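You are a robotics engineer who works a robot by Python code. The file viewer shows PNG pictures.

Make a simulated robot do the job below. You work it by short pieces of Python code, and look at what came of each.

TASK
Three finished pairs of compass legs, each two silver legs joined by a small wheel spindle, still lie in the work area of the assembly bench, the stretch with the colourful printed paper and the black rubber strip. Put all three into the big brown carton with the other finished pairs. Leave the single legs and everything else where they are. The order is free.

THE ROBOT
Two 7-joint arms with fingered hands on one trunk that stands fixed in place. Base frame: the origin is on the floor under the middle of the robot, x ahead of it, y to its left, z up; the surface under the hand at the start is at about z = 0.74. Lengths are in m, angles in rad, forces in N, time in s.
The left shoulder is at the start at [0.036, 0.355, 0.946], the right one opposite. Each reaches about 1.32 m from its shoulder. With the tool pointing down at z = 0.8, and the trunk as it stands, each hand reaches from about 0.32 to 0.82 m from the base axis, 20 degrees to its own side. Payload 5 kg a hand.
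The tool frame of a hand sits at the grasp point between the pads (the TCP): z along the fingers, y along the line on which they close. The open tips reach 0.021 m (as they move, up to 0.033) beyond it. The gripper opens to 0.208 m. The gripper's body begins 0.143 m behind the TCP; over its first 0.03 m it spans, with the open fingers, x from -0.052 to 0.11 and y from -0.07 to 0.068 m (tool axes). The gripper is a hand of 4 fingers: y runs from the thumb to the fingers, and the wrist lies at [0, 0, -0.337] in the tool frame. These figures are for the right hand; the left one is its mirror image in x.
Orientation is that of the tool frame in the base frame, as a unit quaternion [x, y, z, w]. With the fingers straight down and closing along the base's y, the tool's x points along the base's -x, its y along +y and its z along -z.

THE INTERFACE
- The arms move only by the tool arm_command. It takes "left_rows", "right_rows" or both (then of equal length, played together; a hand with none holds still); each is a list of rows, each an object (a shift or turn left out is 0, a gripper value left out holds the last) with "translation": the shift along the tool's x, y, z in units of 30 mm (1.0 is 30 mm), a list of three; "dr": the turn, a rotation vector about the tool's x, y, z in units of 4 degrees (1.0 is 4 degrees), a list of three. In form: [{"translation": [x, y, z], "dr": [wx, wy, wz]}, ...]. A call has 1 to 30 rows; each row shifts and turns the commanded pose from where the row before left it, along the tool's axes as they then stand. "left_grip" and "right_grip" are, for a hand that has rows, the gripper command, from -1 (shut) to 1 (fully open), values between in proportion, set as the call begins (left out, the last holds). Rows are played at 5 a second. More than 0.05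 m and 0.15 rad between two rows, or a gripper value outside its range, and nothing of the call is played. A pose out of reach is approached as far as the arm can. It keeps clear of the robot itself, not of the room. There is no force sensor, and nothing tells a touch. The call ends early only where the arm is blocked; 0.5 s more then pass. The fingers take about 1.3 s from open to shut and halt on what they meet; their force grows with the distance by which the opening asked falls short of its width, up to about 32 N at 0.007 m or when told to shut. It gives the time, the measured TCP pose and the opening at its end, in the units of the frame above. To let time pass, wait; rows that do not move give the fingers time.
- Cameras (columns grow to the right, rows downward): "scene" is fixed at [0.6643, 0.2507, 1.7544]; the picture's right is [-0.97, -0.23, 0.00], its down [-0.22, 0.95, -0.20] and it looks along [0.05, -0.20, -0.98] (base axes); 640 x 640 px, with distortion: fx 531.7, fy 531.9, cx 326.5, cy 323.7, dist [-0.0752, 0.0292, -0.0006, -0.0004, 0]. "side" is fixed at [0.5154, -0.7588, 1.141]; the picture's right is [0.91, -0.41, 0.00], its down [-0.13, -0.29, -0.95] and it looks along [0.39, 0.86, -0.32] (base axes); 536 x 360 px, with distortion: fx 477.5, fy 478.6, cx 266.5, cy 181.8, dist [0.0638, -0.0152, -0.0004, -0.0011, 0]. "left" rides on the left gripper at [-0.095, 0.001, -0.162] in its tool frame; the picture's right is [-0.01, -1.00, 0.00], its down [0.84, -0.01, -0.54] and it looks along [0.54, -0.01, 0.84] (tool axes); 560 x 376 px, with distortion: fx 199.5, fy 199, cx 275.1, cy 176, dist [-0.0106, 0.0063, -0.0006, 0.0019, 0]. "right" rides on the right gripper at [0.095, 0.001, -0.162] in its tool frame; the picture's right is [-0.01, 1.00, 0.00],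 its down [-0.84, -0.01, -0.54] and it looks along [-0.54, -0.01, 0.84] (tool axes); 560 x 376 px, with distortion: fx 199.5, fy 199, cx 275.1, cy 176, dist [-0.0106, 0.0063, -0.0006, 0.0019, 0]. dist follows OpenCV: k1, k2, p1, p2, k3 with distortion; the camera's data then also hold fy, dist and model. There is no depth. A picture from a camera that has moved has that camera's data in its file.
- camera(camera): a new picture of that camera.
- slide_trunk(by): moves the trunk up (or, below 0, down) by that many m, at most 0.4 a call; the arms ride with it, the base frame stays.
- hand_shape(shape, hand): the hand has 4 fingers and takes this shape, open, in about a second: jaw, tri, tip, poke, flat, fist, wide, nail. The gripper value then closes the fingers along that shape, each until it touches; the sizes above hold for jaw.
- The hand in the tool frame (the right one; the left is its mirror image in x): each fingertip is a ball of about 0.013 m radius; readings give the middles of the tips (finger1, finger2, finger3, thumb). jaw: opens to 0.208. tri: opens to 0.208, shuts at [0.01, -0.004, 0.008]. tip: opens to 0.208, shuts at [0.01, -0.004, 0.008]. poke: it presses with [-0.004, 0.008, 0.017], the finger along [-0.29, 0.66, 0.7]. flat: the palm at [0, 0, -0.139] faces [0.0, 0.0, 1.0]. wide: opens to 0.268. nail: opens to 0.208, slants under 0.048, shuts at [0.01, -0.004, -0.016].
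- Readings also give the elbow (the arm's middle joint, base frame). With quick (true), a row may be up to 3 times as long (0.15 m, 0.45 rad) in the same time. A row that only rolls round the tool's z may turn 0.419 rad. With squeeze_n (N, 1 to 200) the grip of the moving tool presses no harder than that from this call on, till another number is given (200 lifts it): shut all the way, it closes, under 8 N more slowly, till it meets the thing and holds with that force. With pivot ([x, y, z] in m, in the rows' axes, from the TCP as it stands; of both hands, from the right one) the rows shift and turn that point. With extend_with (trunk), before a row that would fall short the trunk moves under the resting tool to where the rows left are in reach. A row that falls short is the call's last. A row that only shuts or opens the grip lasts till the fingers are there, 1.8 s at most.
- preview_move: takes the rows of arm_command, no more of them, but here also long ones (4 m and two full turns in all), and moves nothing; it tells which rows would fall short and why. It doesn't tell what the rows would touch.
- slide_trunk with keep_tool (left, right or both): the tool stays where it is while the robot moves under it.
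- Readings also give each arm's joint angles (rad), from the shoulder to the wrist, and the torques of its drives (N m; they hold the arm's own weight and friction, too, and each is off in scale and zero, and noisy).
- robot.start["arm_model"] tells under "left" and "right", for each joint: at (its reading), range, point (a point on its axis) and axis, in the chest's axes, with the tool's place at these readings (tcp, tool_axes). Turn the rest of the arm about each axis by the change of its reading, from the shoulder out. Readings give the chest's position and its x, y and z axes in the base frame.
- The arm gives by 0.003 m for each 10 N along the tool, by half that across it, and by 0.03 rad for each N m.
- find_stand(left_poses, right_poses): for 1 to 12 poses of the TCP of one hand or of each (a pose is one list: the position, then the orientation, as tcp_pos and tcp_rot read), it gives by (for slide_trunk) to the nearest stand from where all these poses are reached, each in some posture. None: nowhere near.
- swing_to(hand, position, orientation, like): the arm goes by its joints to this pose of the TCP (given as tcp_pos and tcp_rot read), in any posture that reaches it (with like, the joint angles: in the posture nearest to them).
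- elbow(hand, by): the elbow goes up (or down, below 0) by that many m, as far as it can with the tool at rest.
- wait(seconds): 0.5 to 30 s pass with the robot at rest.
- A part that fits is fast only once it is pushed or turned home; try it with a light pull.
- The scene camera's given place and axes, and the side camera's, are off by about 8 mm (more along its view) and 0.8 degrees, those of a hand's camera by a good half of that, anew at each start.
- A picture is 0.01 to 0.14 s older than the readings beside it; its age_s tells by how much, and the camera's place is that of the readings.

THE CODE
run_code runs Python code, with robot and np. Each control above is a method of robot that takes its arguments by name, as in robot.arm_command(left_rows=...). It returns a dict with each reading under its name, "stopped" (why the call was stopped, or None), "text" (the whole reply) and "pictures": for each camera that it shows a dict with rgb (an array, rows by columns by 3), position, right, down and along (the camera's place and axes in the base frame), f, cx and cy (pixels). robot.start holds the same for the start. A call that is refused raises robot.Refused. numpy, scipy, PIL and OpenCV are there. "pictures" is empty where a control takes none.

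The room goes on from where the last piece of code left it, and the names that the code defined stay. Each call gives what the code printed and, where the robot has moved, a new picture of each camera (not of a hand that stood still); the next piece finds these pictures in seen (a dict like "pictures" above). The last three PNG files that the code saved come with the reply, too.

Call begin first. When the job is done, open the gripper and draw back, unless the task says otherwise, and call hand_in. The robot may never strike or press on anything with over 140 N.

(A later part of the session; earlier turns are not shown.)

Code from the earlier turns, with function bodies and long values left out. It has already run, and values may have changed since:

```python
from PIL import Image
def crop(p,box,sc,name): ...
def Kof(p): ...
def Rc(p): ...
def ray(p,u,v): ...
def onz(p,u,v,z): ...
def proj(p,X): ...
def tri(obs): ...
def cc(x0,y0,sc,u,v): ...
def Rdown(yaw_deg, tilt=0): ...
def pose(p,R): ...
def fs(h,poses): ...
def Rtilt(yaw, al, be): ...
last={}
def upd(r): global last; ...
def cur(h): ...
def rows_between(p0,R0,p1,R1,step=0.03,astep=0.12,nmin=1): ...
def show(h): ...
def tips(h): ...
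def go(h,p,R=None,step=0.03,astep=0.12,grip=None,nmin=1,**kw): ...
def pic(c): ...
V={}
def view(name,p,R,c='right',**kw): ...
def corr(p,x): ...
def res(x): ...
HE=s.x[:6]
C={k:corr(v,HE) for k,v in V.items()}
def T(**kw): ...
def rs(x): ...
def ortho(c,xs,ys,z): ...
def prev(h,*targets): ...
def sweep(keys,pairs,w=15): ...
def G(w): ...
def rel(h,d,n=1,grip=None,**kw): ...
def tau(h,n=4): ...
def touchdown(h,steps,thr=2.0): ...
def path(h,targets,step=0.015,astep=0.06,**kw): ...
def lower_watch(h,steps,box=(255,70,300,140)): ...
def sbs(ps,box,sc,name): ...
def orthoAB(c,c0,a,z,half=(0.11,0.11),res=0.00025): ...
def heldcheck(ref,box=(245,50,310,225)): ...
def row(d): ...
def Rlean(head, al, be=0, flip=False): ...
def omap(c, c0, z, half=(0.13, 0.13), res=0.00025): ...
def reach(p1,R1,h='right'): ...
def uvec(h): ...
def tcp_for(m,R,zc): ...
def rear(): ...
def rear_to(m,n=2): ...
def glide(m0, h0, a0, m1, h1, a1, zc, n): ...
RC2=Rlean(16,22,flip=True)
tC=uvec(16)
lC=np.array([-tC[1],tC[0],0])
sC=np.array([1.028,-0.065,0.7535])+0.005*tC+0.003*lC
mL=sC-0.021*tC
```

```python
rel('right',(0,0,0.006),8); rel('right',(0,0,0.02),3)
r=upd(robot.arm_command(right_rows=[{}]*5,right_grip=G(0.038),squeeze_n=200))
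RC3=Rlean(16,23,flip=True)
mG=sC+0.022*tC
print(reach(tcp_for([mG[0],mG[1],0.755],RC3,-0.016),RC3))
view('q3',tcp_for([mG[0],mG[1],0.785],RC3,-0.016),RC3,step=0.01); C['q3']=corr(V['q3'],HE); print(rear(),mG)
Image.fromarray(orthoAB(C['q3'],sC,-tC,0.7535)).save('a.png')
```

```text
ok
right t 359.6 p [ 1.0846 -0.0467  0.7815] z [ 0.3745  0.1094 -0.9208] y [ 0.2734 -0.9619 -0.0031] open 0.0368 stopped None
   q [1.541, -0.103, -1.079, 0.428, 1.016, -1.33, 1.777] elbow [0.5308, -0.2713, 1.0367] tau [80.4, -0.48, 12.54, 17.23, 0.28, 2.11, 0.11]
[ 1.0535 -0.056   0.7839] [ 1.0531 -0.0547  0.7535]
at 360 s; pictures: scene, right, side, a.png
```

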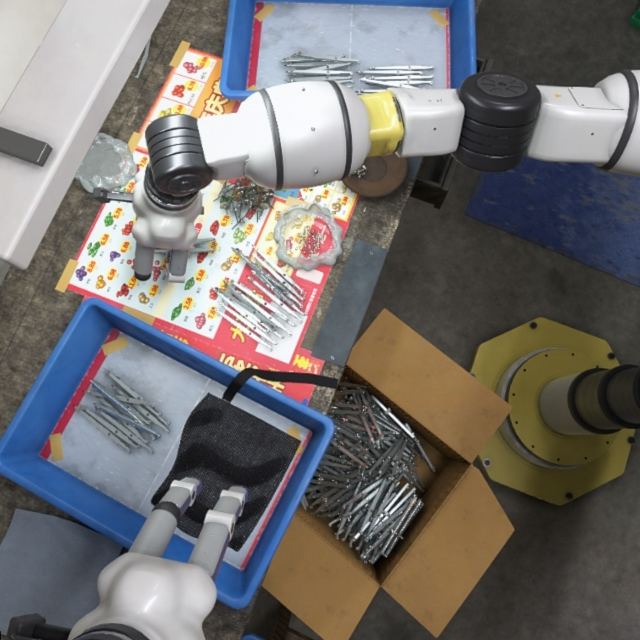

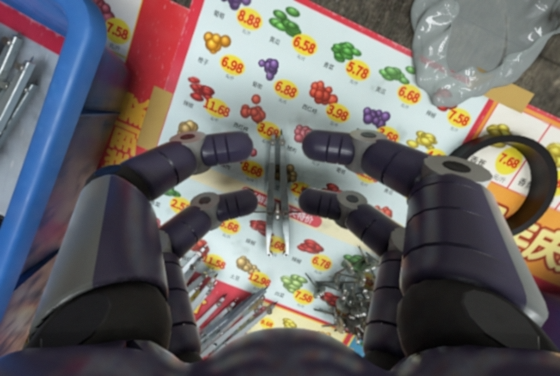

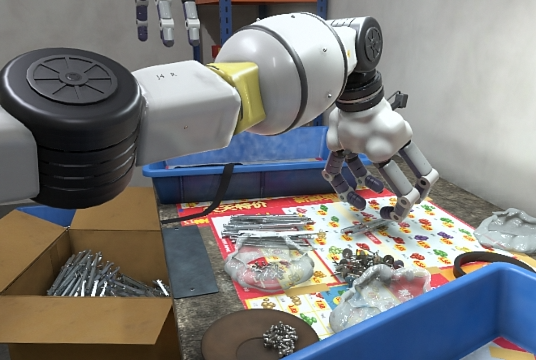

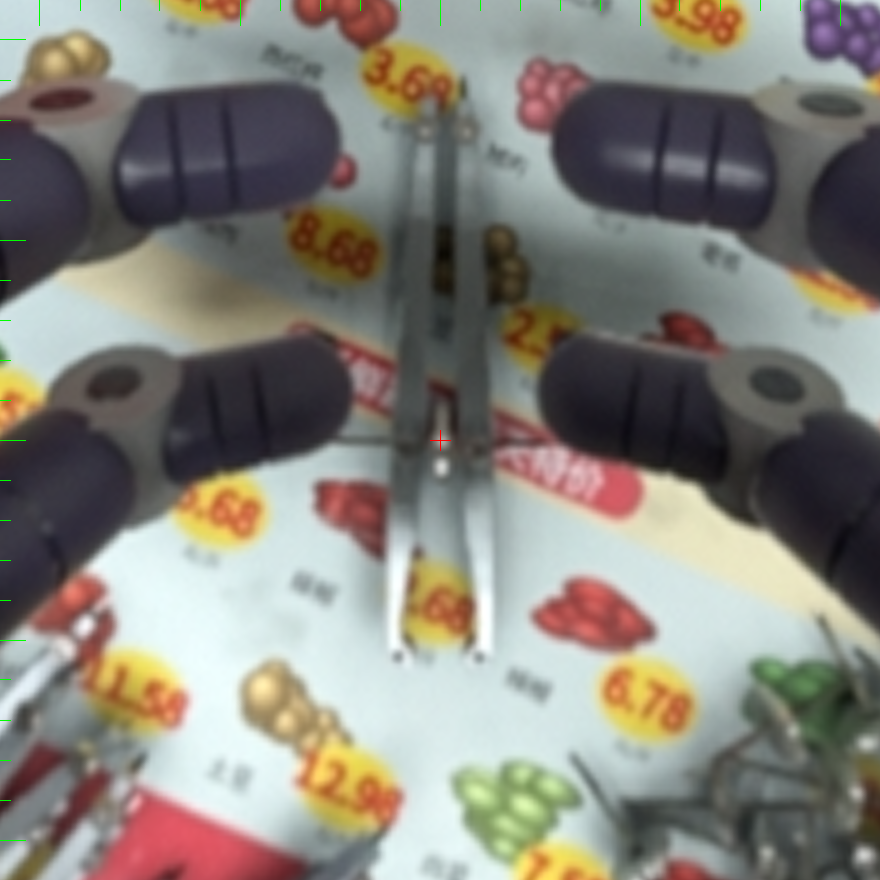

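```python
mG=sC+0.021*tC-0.0007*lC
rear_to([mG[0],mG[1],0.770],3)
rear_to([mG[0],mG[1],0.762],3); print(mG)
touchdown('right',(0.002,0.0015,0.0015,0.001,0.001,0.001),thr=2.5); print(tips('right'),rear())
V['q4']=pic('right'); crop(V['q4'],(200,100,350,270),6,'a.png')
crop(pic('side'),(320,170,450,280),7,'c.png')
```

```text
rear [ 1.0525 -0.0547  0.7701]
rear [ 1.0525 -0.0557  0.7612]
[ 1.0524 -0.0556  0.7535]
[ 1.084  -0.0462  0.757 ] [80.965  -2.5375 13.5525 17.97  ] 94.5 dtips [0. 0. 0. 0.]
[ 1.0843 -0.0473  0.7562] [80.2    -2.35   13.735  17.8375] 93.9 dtips [0. 0. 0. 0.]
[ 1.0834 -0.046   0.7552] [80.7625 -3.1675 12.9025 18.28  ] 93.7 dtips [0. 0. 0. 0.]
[ 1.083  -0.0467  0.7533] [81.1175 -3.2975 13.2875 18.6425] 94.4 dtips [0. 0. 0. 0.]
[ 1.0841 -0.047   0.7527] [79.9675 -2.3925 12.9925 18.02  ] 93.0 dtips [0. 0. 0. 0.]
[ 1.0838 -0.047   0.7523] [78.605  -2.4925 12.6875 17.31  ] 91.3 dtips [0.     0.0009 0.0011 0.    ]
touch?
[[ 1.1128 -0.0721  0.7771]
 [ 1.0609 -0.0864  0.7554]
 [ 1.0431 -0.0253  0.7557]
 [ 1.0946 -0.0105  0.7781]] [ 1.052  -0.0558  0.7556]
at 378 s; pictures: scene, right, side, a.png, c.png
```

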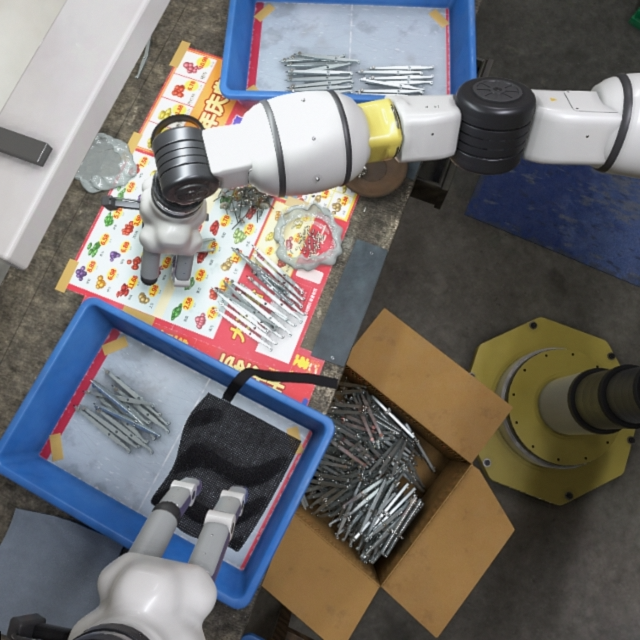

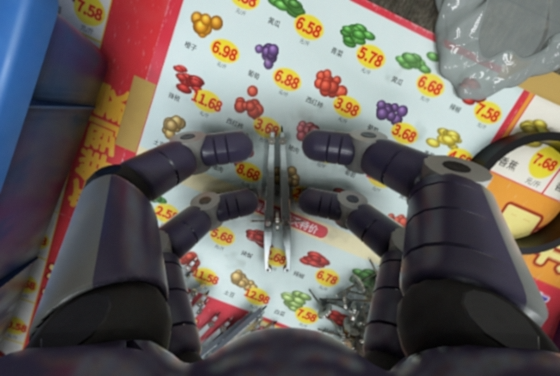

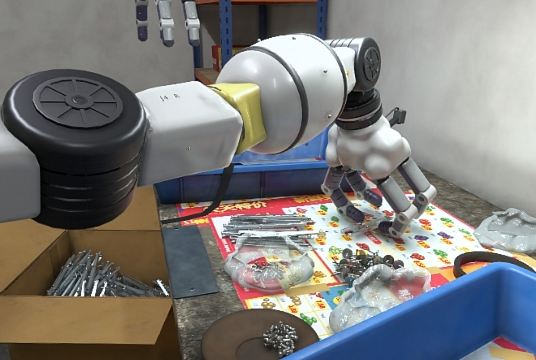

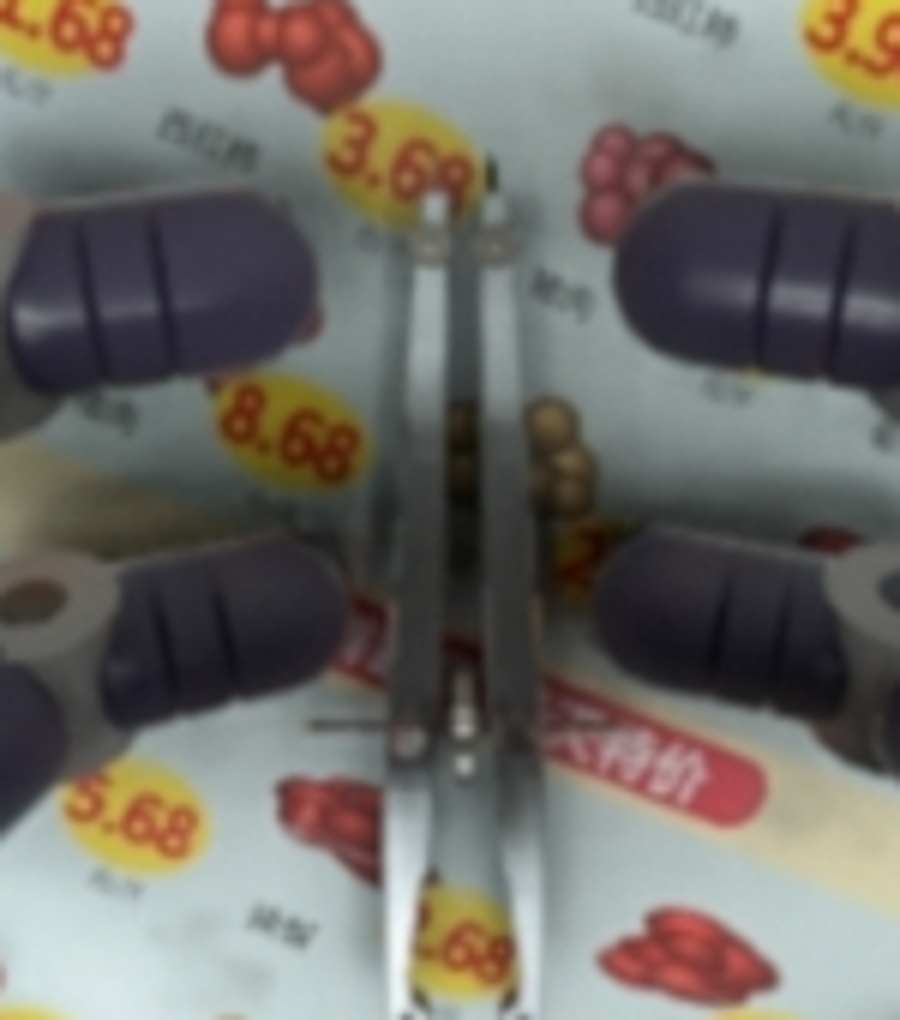

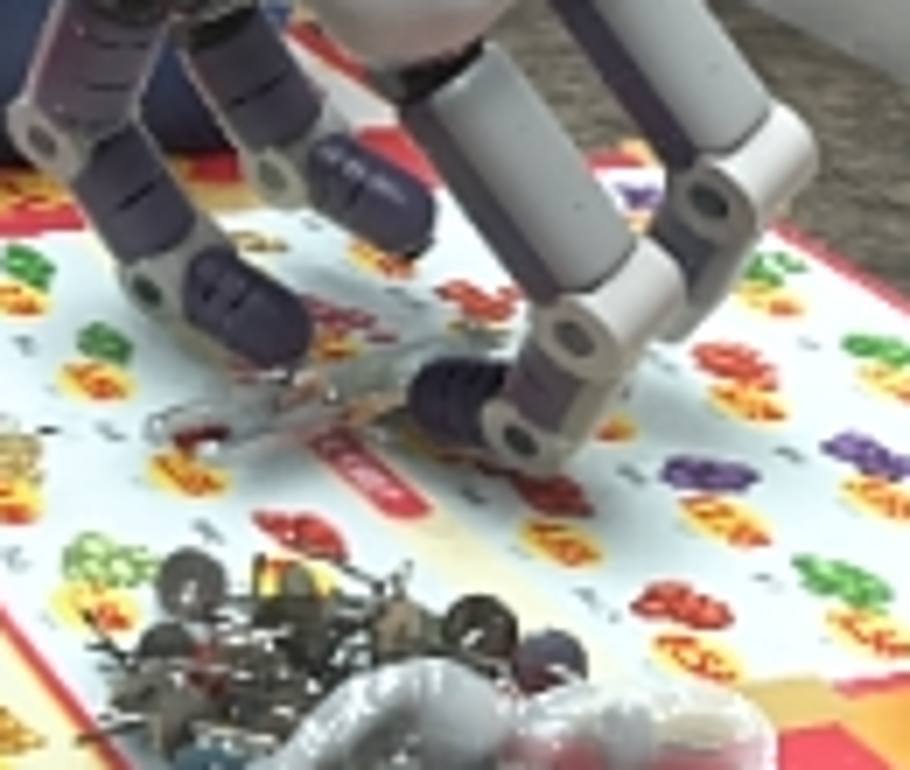

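```python
rel('right',np.array([0,0,0.001])+0.001*lC,1); print(tau('right',2),rear())
r=upd(robot.arm_command(right_rows=[{}]*6,right_grip=-1,squeeze_n=5)); upd(robot.wait(seconds=1)); print(last['right_opening'],last['right_fingertips'],rear())
V['q5']=pic('right'); crop(V['q5'],(200,100,350,290),5,'a.png')
rel('right',(0,0,0.012),6); upd(robot.wait(seconds=2)); print(last['right_opening'],last['right_fingertips'],rear())
V['q6']=pic('right'); crop(V['q6'],(200,100,350,290),5,'b.png')
crop(pic('side'),(320,170,450,280),7,'c.png')
```

```text
[79.755 -3.3   12.395 18.81   0.21   2.145  0.26 ] [ 1.0515 -0.0547  0.7541]
0.0064 [[0.0295, 0.0087, -0.0165], [-0.0302, 0.0199, -0.0167], [-0.029, -0.0221, -0.0165], [0.0288, -0.0127, -0.0164]] [ 1.05   -0.0539  0.7563]
0.0062 [[0.0295, 0.0087, -0.0165], [-0.0302, 0.0199, -0.0167], [-0.0293, -0.0212, -0.0159], [0.0288, -0.0127, -0.0164]] [ 1.0514 -0.0542  0.7682]
at 395 s; pictures: scene, right, side, a.png, b.png, c.png
```

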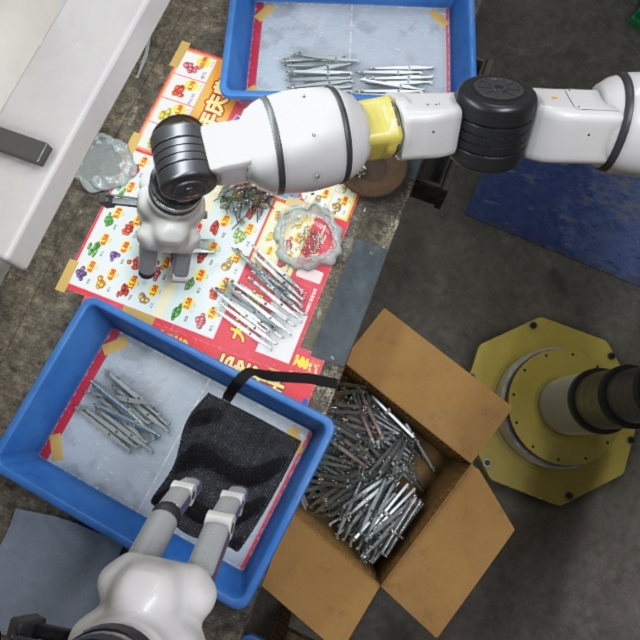

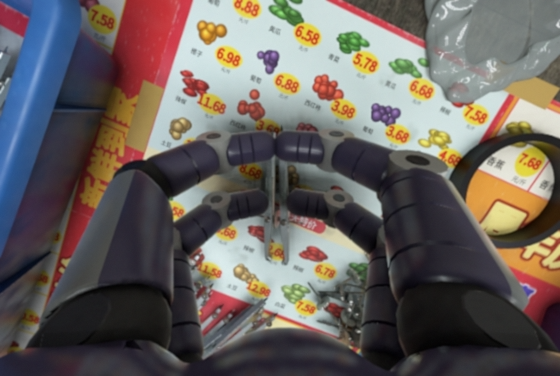

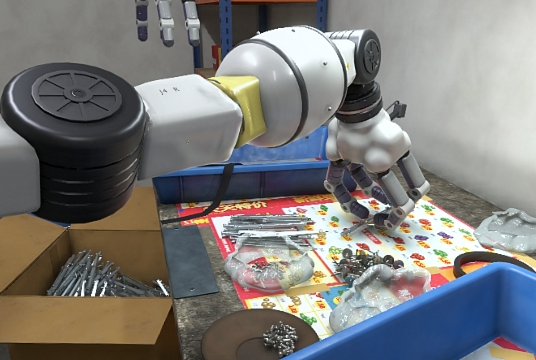

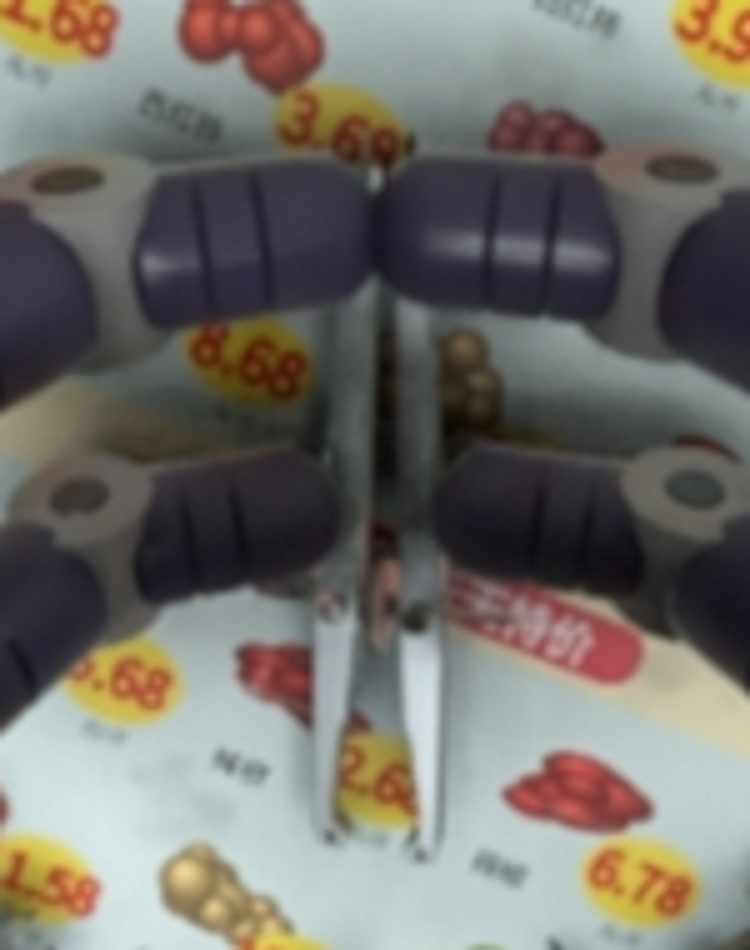

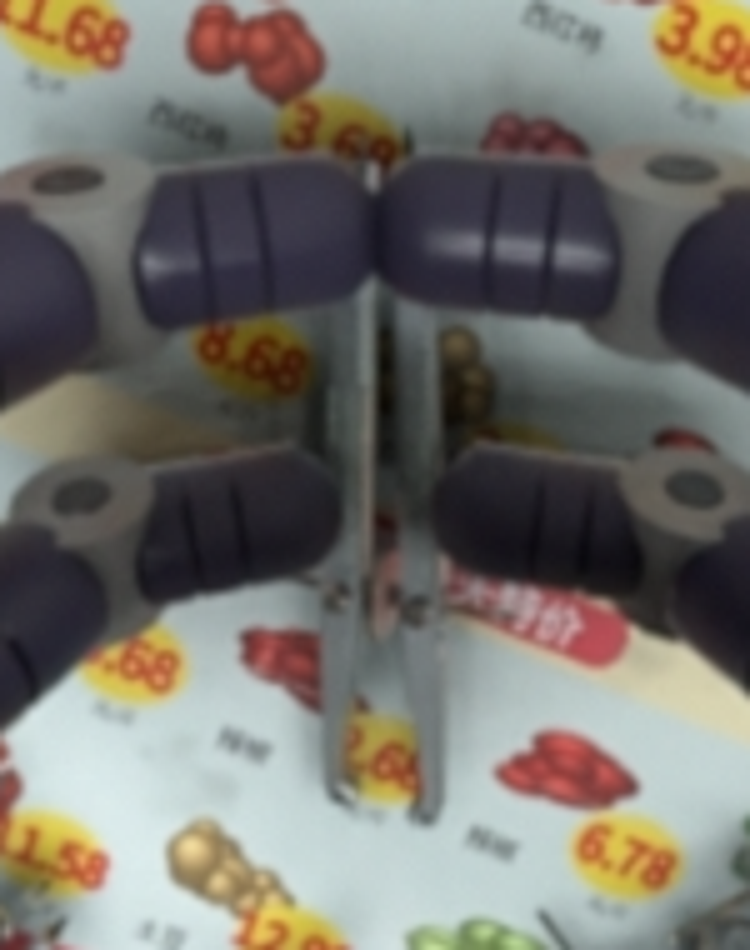

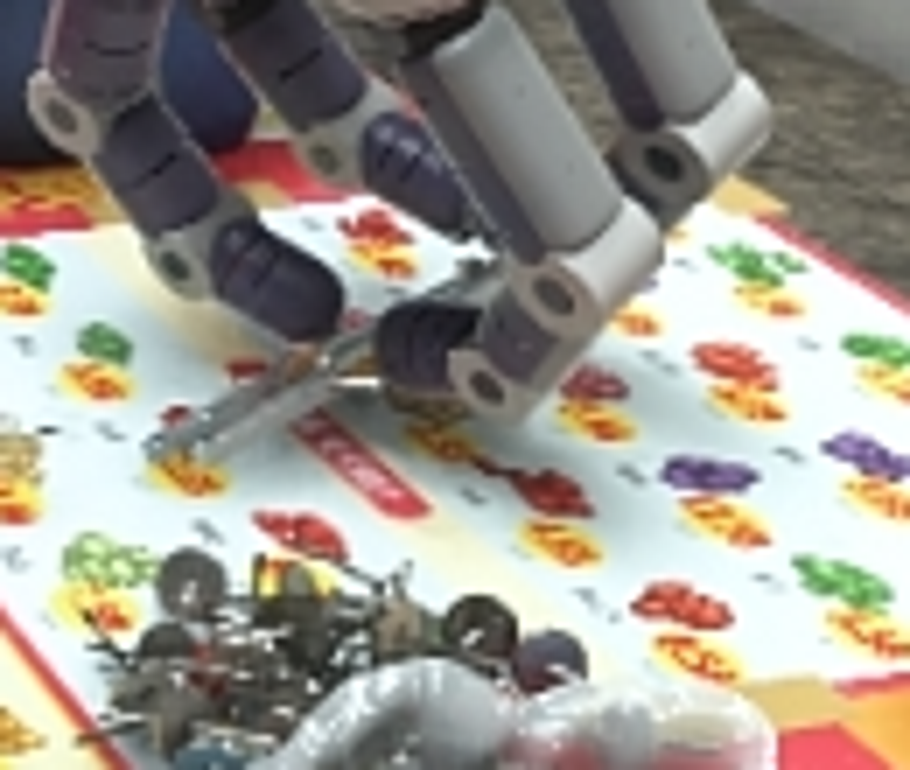

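```python
rel('right',np.array([0,0,0.010]),4); upd(robot.wait(seconds=1.5)); V['q7']=pic('right'); print(last['right_opening'],last['right_fingertips'],rear())
p,R=cur('right')
rows=[row((0,0,0.012)),row((0,0,-0.012))]*2+[row(-0.01*lC),row(0.01*lC)]*2+[row(-0.01*tC),row(0.01*tC)]*2
r=upd(robot.arm_command(right_rows=rows)); upd(robot.wait(seconds=5)); print(last['right_opening'],last['right_fingertips'],rear())
Image.fromarray(heldcheck(V['q7'],(240,115,315,280))).resize((150*6,165*6),Image.BICUBIC).save('a.png')
crop(pic('side'),(320,170,450,280),7,'c.png')
```

```text
0.0062 [[0.0295, 0.0087, -0.0165], [-0.0302, 0.0199, -0.0167], [-0.0293, -0.0212, -0.0159], [0.0288, -0.0127, -0.0164]] [ 1.0519 -0.0534  0.7763]
0.0062 [[0.0295, 0.0087, -0.0165], [-0.0302, 0.0199, -0.0167], [-0.0293, -0.0212, -0.0159], [0.0288, -0.0127, -0.0164]] [ 1.051  -0.0535  0.778 ]
at 412 s; pictures: scene, right, side, a.png, c.png
```

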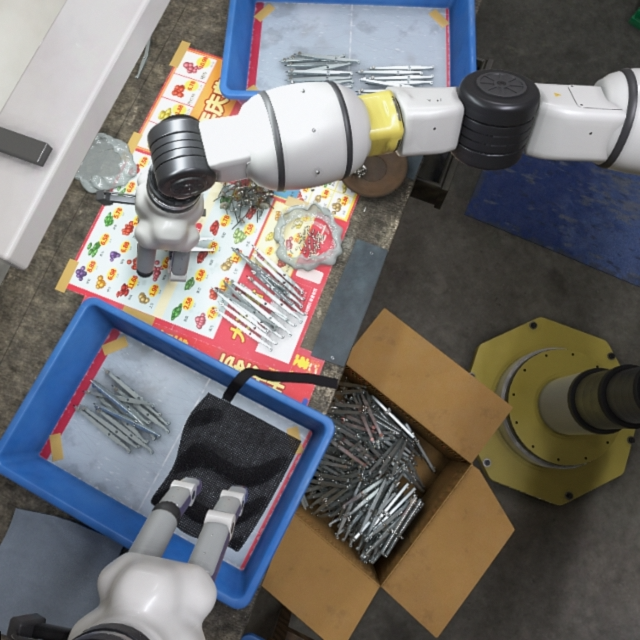

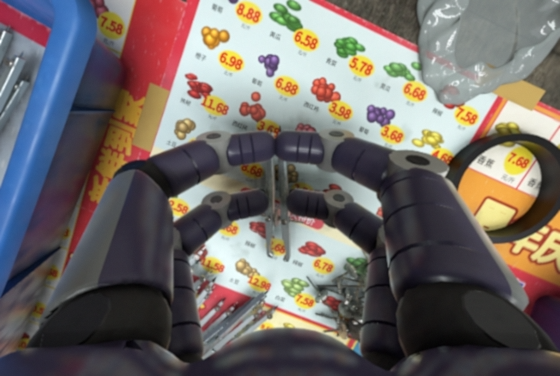

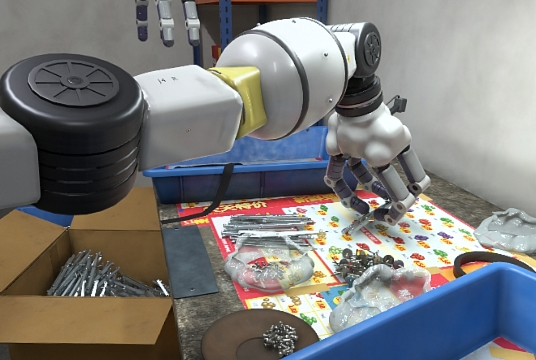

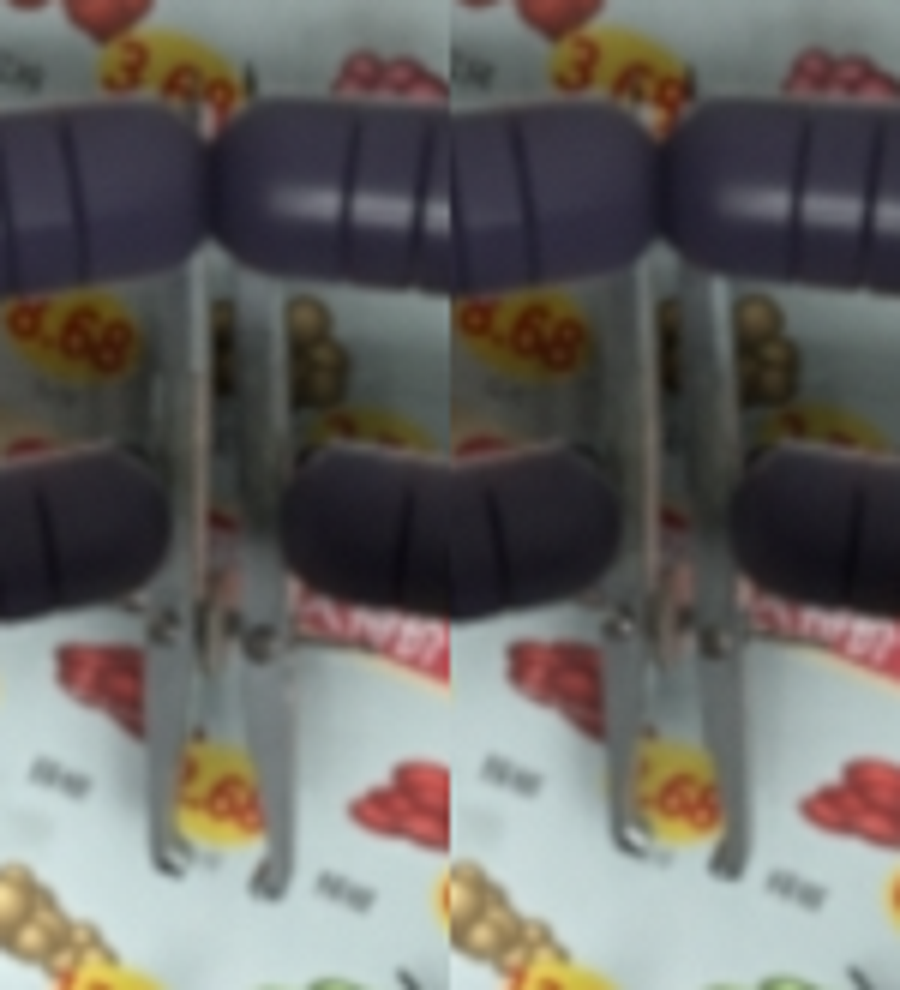

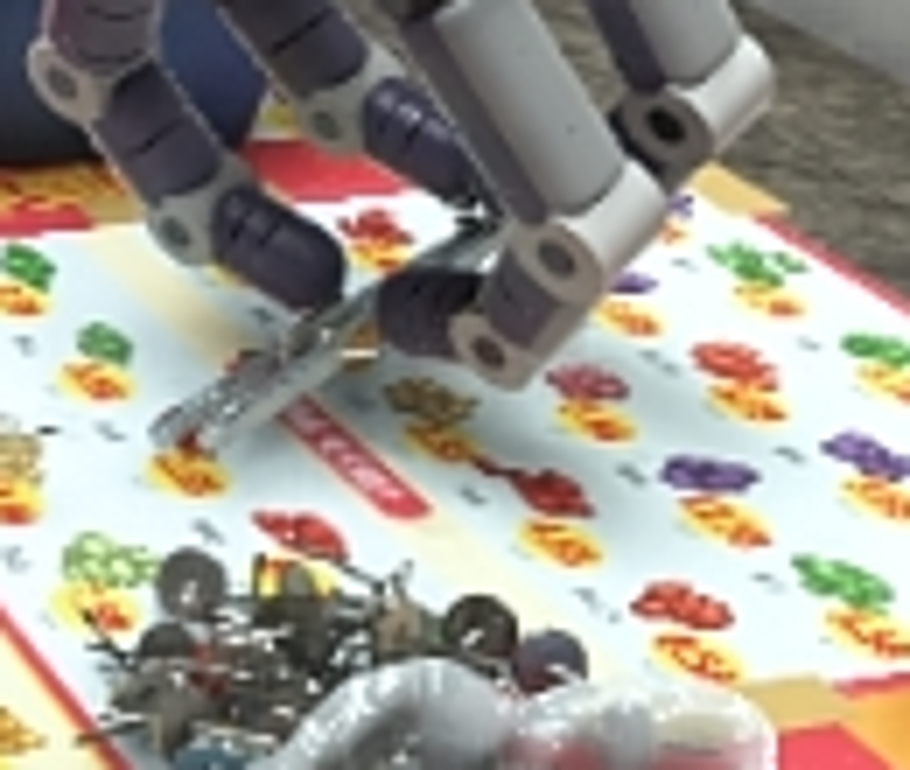

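```python
rel('right',np.array([0,0,0.012]),4); upd(robot.wait(seconds=1.5)); V['q8']=pic('right')
p,R=cur('right')
rows=[row((0,0,0.012)),row((0,0,-0.012))]*2+[row(-0.012*lC),row(0.012*lC)]*2+[row(-0.012*tC),row(0.012*tC)]*2
r=upd(robot.arm_command(right_rows=rows)); upd(robot.wait(seconds=8)); print(last['right_opening'],last['right_fingertips'],rear())
Image.fromarray(heldcheck(V['q8'],(240,115,315,280))).resize((150*6,165*6),Image.BICUBIC).save('a.png')
route=[((1.06,-0.048,0.82),Rlean(16,22,flip=True)),((0.95,-0.02,0.825),Rlean(16,18,flip=True)),((0.76,0.03,0.825),Rlean(25,15,flip=True)),((0.62,0.13,0.85),Rlean(45,15,flip=True)),((0.54,0.22,0.86),Rlean(60,18,flip=True)),((0.545,0.325,0.85),Rlean(64,20,flip=True)),((0.545,0.325,0.57),Rlean(64,20,flip=True))]
prev('right',*route)
```

```text
0.0062 [[0.0295, 0.0087, -0.0165], [-0.0302, 0.0199, -0.0167], [-0.0293, -0.0212, -0.0159], [0.0288, -0.0127, -0.0164]] [ 1.0495 -0.0536  0.7908]
14 every row is in reach
right fingertips at the last pose, as now bent (base frame): [[0.564, 0.339, 0.592], [0.55, 0.285, 0.573], [0.513, 0.303, 0.572], [0.544, 0.348, 0.592]]
at 432 s; pictures: scene, right, side, a.png
```

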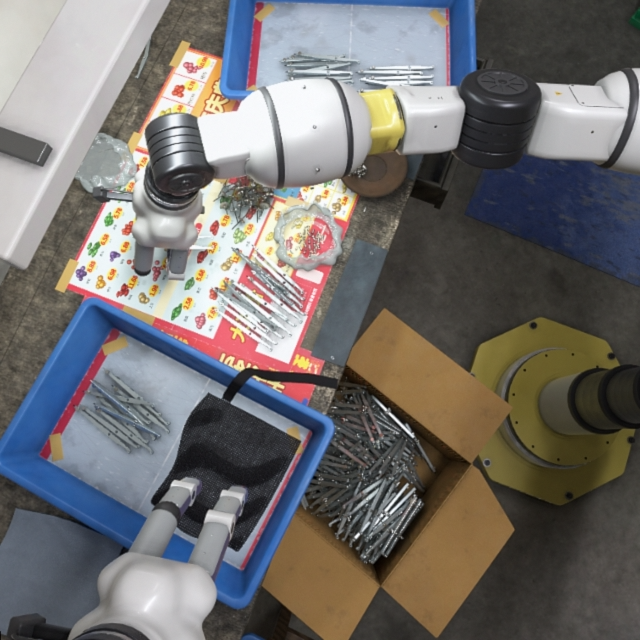

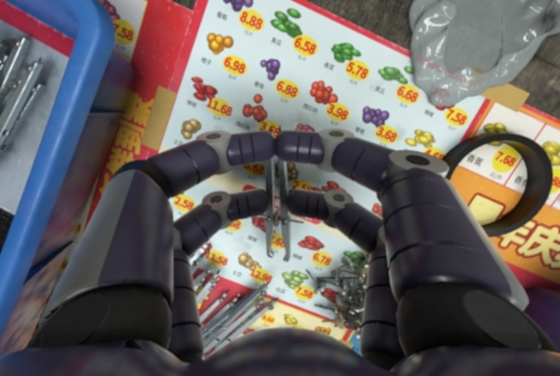

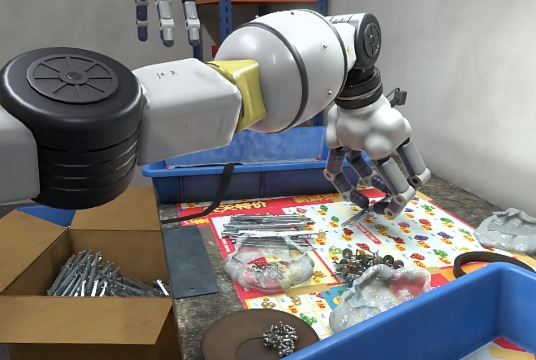

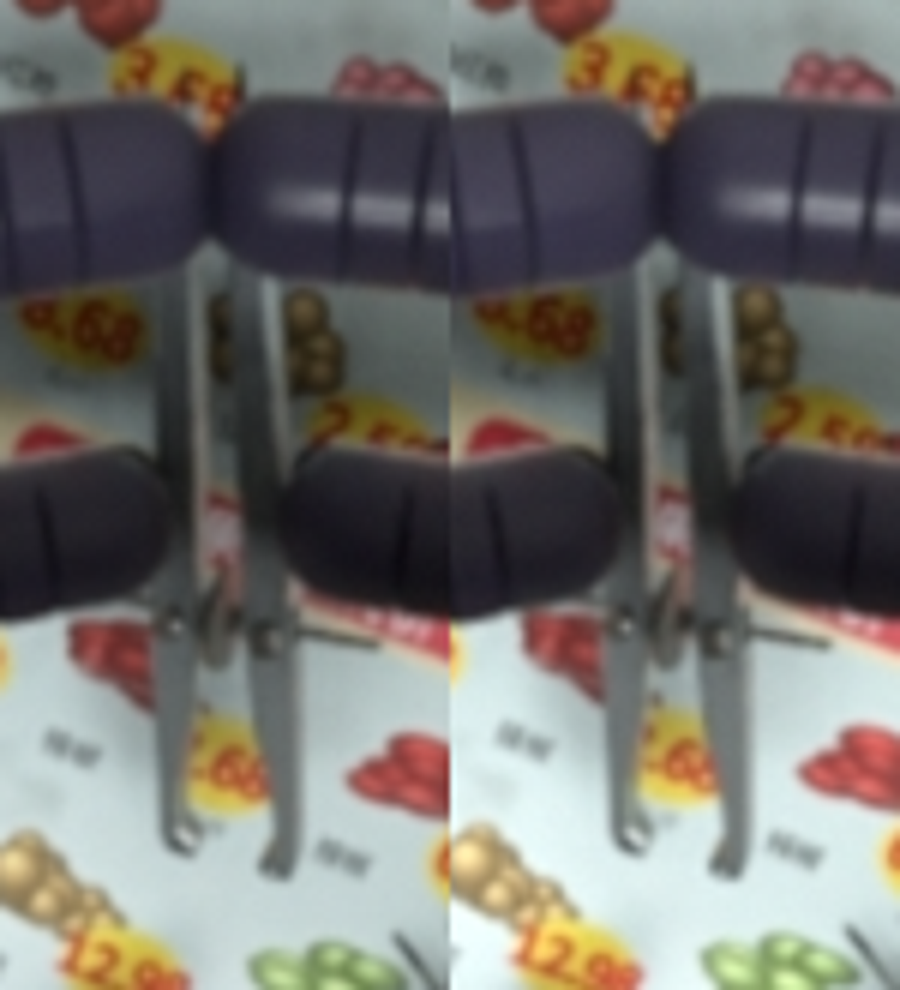

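```python
path('right',route[:3],step=0.012,astep=0.04); upd(robot.wait(seconds=0.5)); show('right'); print(last['right_opening'],last['right_fingertips'])
Image.fromarray(heldcheck(V['q8'],(240,115,315,280))).resize((150*6,165*6),Image.BICUBIC).save('a.png')
```

```text
right t 442.6 p [0.7606 0.0295 0.8239] z [ 0.2384  0.1057 -0.9654] y [ 0.4227 -0.9063  0.0051] open 0.0062 stopped None
   q [1.415, 0.183, -1.127, 1.557, 1.173, -1.798, 2.363] elbow [0.5264, -0.4156, 0.9718] tau [64.98, -4.6, 29.74, 11.76, -0.53, 1.1, 0.51]
0.0062 [[0.0295, 0.0087, -0.0165], [-0.0302, 0.0199, -0.0167], [-0.0293, -0.0212, -0.0159], [0.0288, -0.0127, -0.0164]]
at 444 s; pictures: scene, right, side, a.png
```

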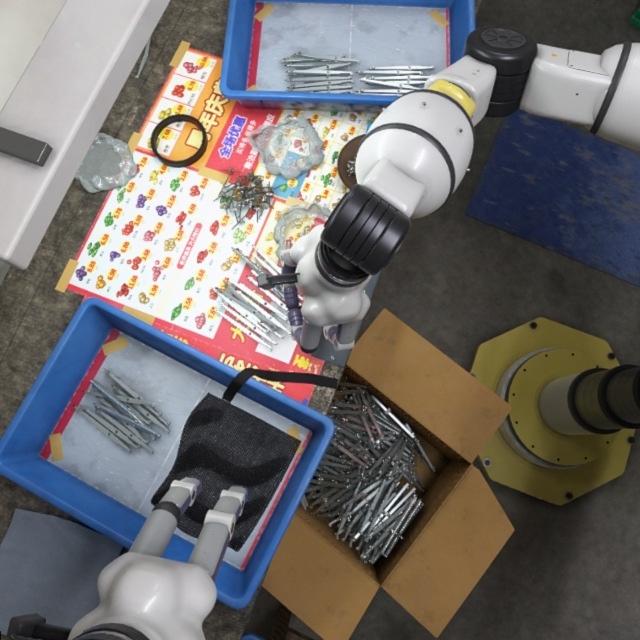

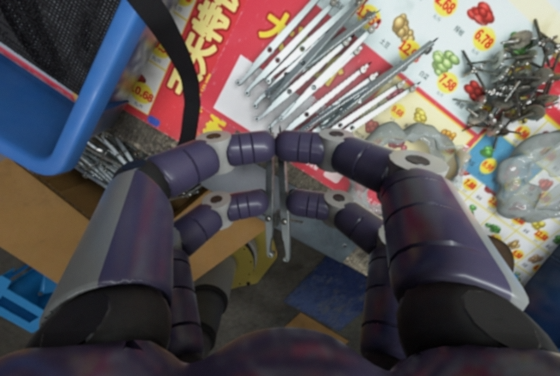

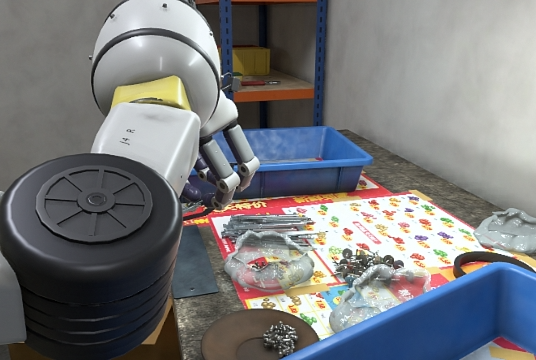

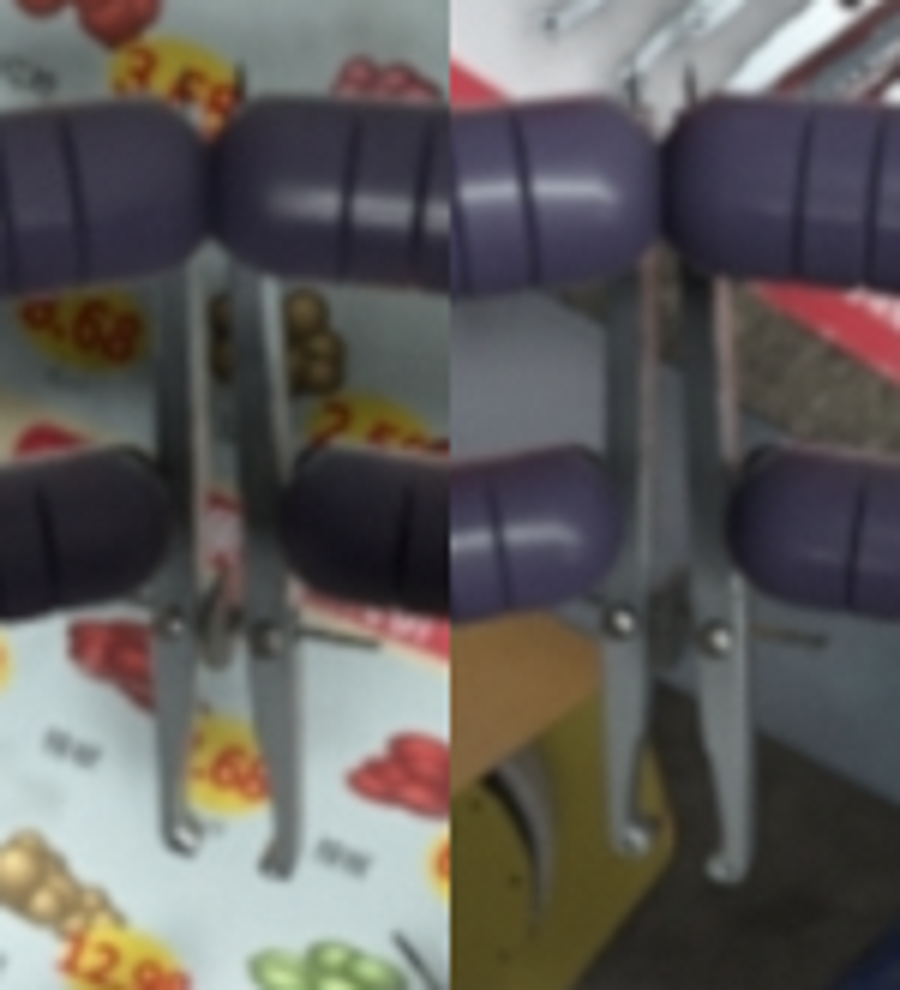

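```python
r=upd(robot.elbow(hand='right',by=0.10)); show('right'); print(last['right_fingertips'])
route2=[((0.74,0.06,0.85),Rlean(30,15,flip=True)),((0.63,0.16,0.86),Rlean(45,15,flip=True)),((0.54,0.24,0.86),Rlean(60,18,flip=True)),((0.54,0.325,0.85),Rlean(64,20,flip=True))]
prev('right',*route2,((0.54,0.325,0.57),Rlean(64,20,flip=True)))
path('right',route2,step=0.012,astep=0.04); show('right'); print(last['right_fingertips'])
path('right',[((0.535,0.325,0.66),Rlean(64,20,flip=True))],step=0.012); upd(robot.wait(seconds=0.5)); show('right'); print(last['right_fingertips'])
V['r1']=pic('right'); C['r1']=corr(V['r1'],HE); crop(V['r1'],(130,60,430,320),3.5,'a.png')
crop(pic('side'),(0,170,220,360),4.5,'b.png')
```

```text
right t 447.0 p [0.7602 0.0297 0.8227] z [ 0.2384  0.1057 -0.9654] y [ 0.4227 -0.9063  0.0051] open 0.0062 stopped None
   q [1.6, 0.244, -1.384, 1.559, 1.374, -1.593, 2.426] elbow [0.5257, -0.4425, 1.0579] tau [66.59, -0.07, 31.49, 6.2, -0.22, 1.05, 0.12]
[[0.0295, 0.0087, -0.0165], [-0.0302, 0.0199, -0.0167], [-0.0293, -0.0212, -0.0159], [0.0288, -0.0127, -0.0164]]
9 every row is in reach
right fingertips at the last pose, as now bent (base frame): [[0.557, 0.339, 0.597], [0.543, 0.285, 0.578], [0.506, 0.303, 0.577], [0.537, 0.349, 0.597]]
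right t 456.8 p [0.5403 0.3221 0.8523] z [ 0.1437  0.3098 -0.9399] y [ 0.8976 -0.4408 -0.008 ] open 0.0062 stopped None
   q [1.634, -0.154, -1.361, 1.555, 1.421, -1.484, 2.164] elbow [0.5215, -0.241, 1.0734] tau [53.4, 0.55, 30.73, 4.31, -0.65, 2.01, 0.28]
[[0.0295, 0.0087, -0.0165], [-0.0302, 0.0199, -0.0167], [-0.0293, -0.0212, -0.0159], [0.0288, -0.0127, -0.0164]]
right t 462.1 p [0.5349 0.3265 0.6602] z [ 0.1439  0.3113 -0.9393] y [ 0.9013 -0.4331 -0.0054] open 0.0062 stopped None
   q [1.435, -0.136, -1.559, 1.587, 1.22, -1.314, 2.19] elbow [0.5206, -0.2483, 0.9648] tau [53.68, -5.59, 32.64, 11.45, -0.68, 1.66, 0.06]
[[0.0295, 0.0087, -0.0165], [-0.0302, 0.0199, -0.0167], [-0.0293, -0.0212, -0.0159], [0.0288, -0.0127, -0.0164]]
at 464 s; pictures: scene, right, side, a.png, b.png
```

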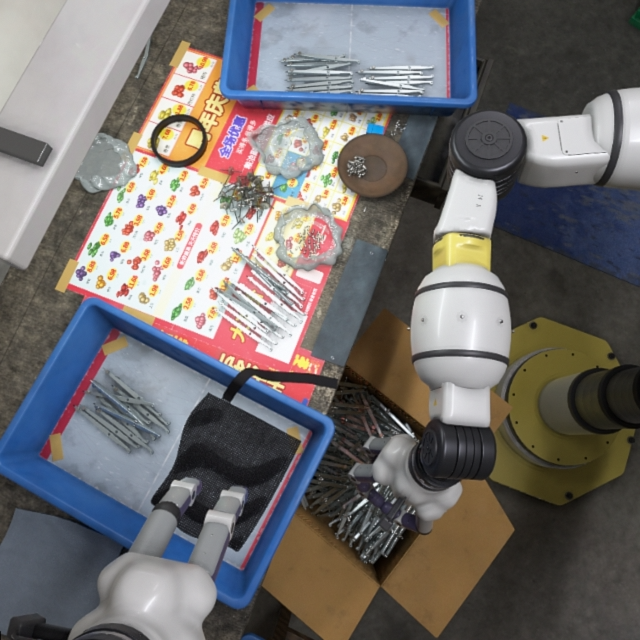

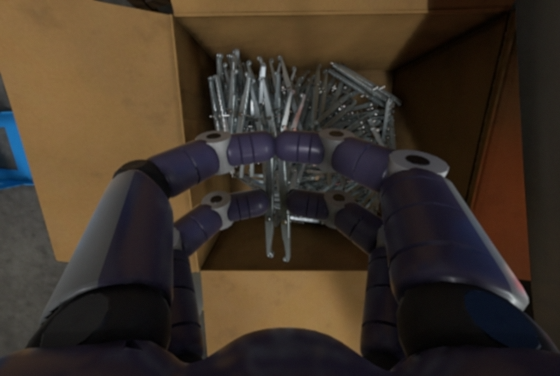

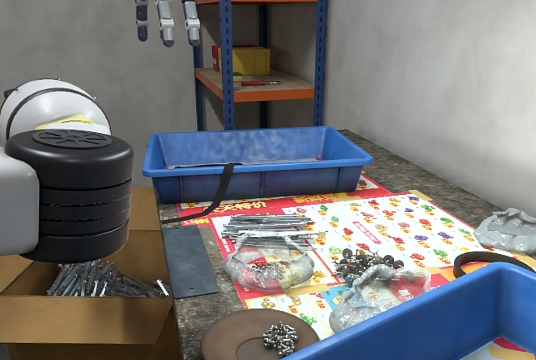

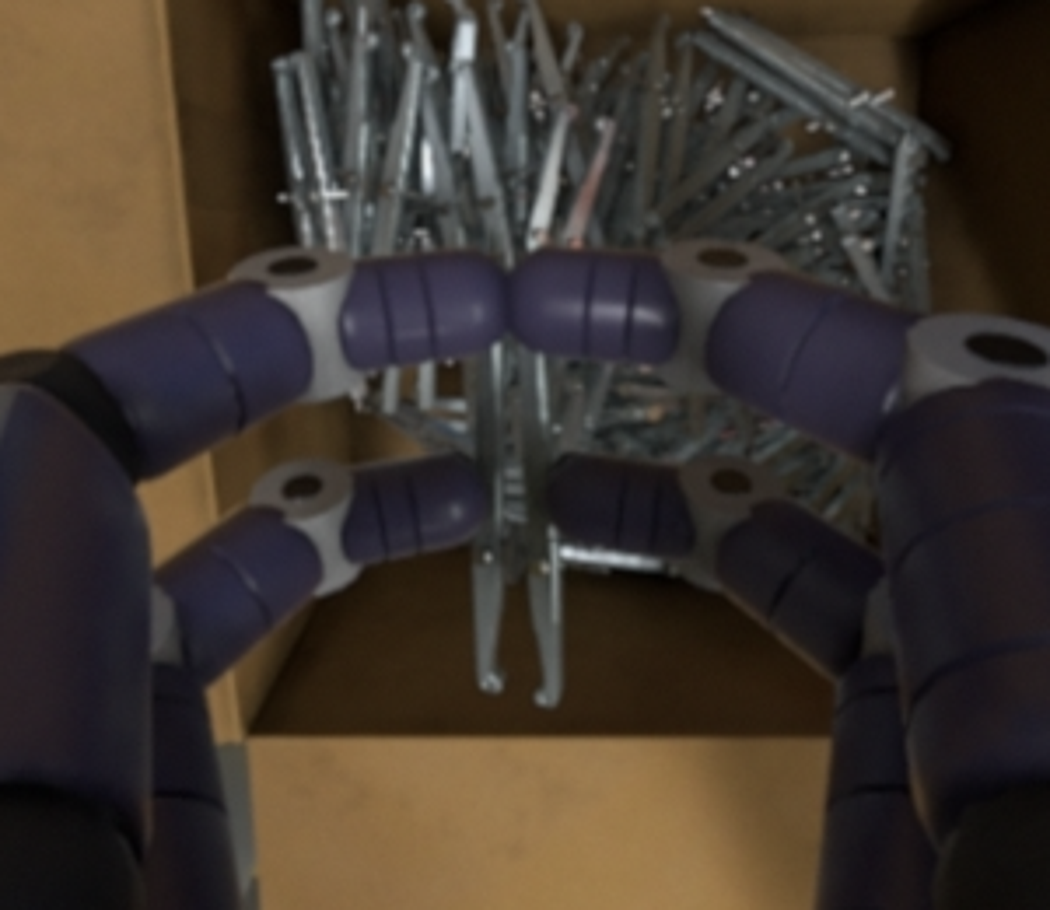

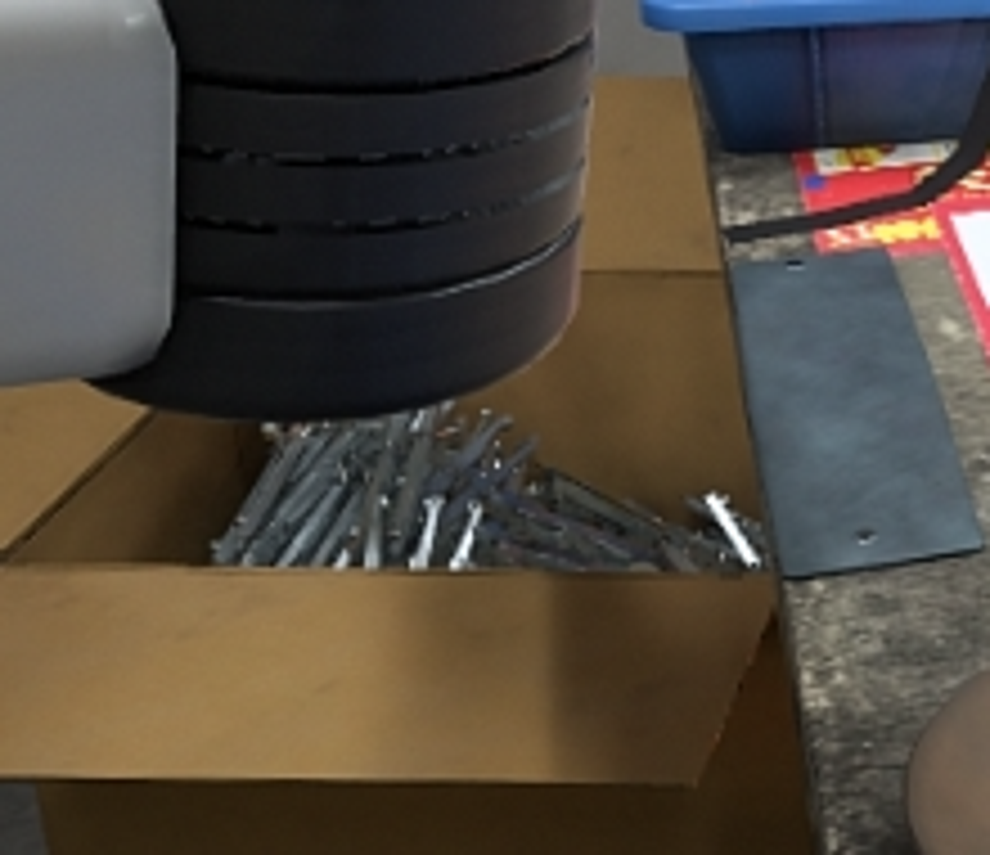

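```python
RR=Rlean(64,20,flip=True)
path('right',[((0.546,0.322,0.61),RR)],step=0.01)
lower_watch('right',(0.015,0.010,0.007,0.005))
V['r2']=pic('right'); crop(V['r2'],(130,60,430,320),3.5,'a.png')
r=upd(robot.arm_command(right_rows=[{}]*6,right_grip=G(0.036))); upd(robot.wait(seconds=1)); print(last['right_opening'],last['right_fingertips'])
V['r3']=pic('right'); crop(V['r3'],(130,60,430,320),3.5,'b.png')
```

```text
[0.5453 0.3212 0.5948] [53.6767 -8.9667 31.4633 10.4333] 85.1 dtips [0. 0. 0. 0.] 0.0062
[0.5468 0.3206 0.585 ] [54.3433 -9.4067 31.1533 11.44  ] 85.5 dtips [0. 0. 0. 0.] 0.0062
[0.5457 0.3204 0.5786] [54.1967 -9.7633 31.8567 11.8933] 86.1 dtips [0. 0. 0. 0.] 0.0062
[0.5462 0.3203 0.574 ] [ 53.8267 -10.6033  31.3867  11.0033] 85.2 dtips [0. 0. 0. 0.] 0.0062
0.0345 [[0.0292, 0.0311, -0.016], [-0.0283, 0.0311, -0.0157], [-0.0292, -0.0317, -0.0162], [0.0297, -0.0306, -0.016]]
at 490 s; pictures: scene, right, side, a.png, b.png
```

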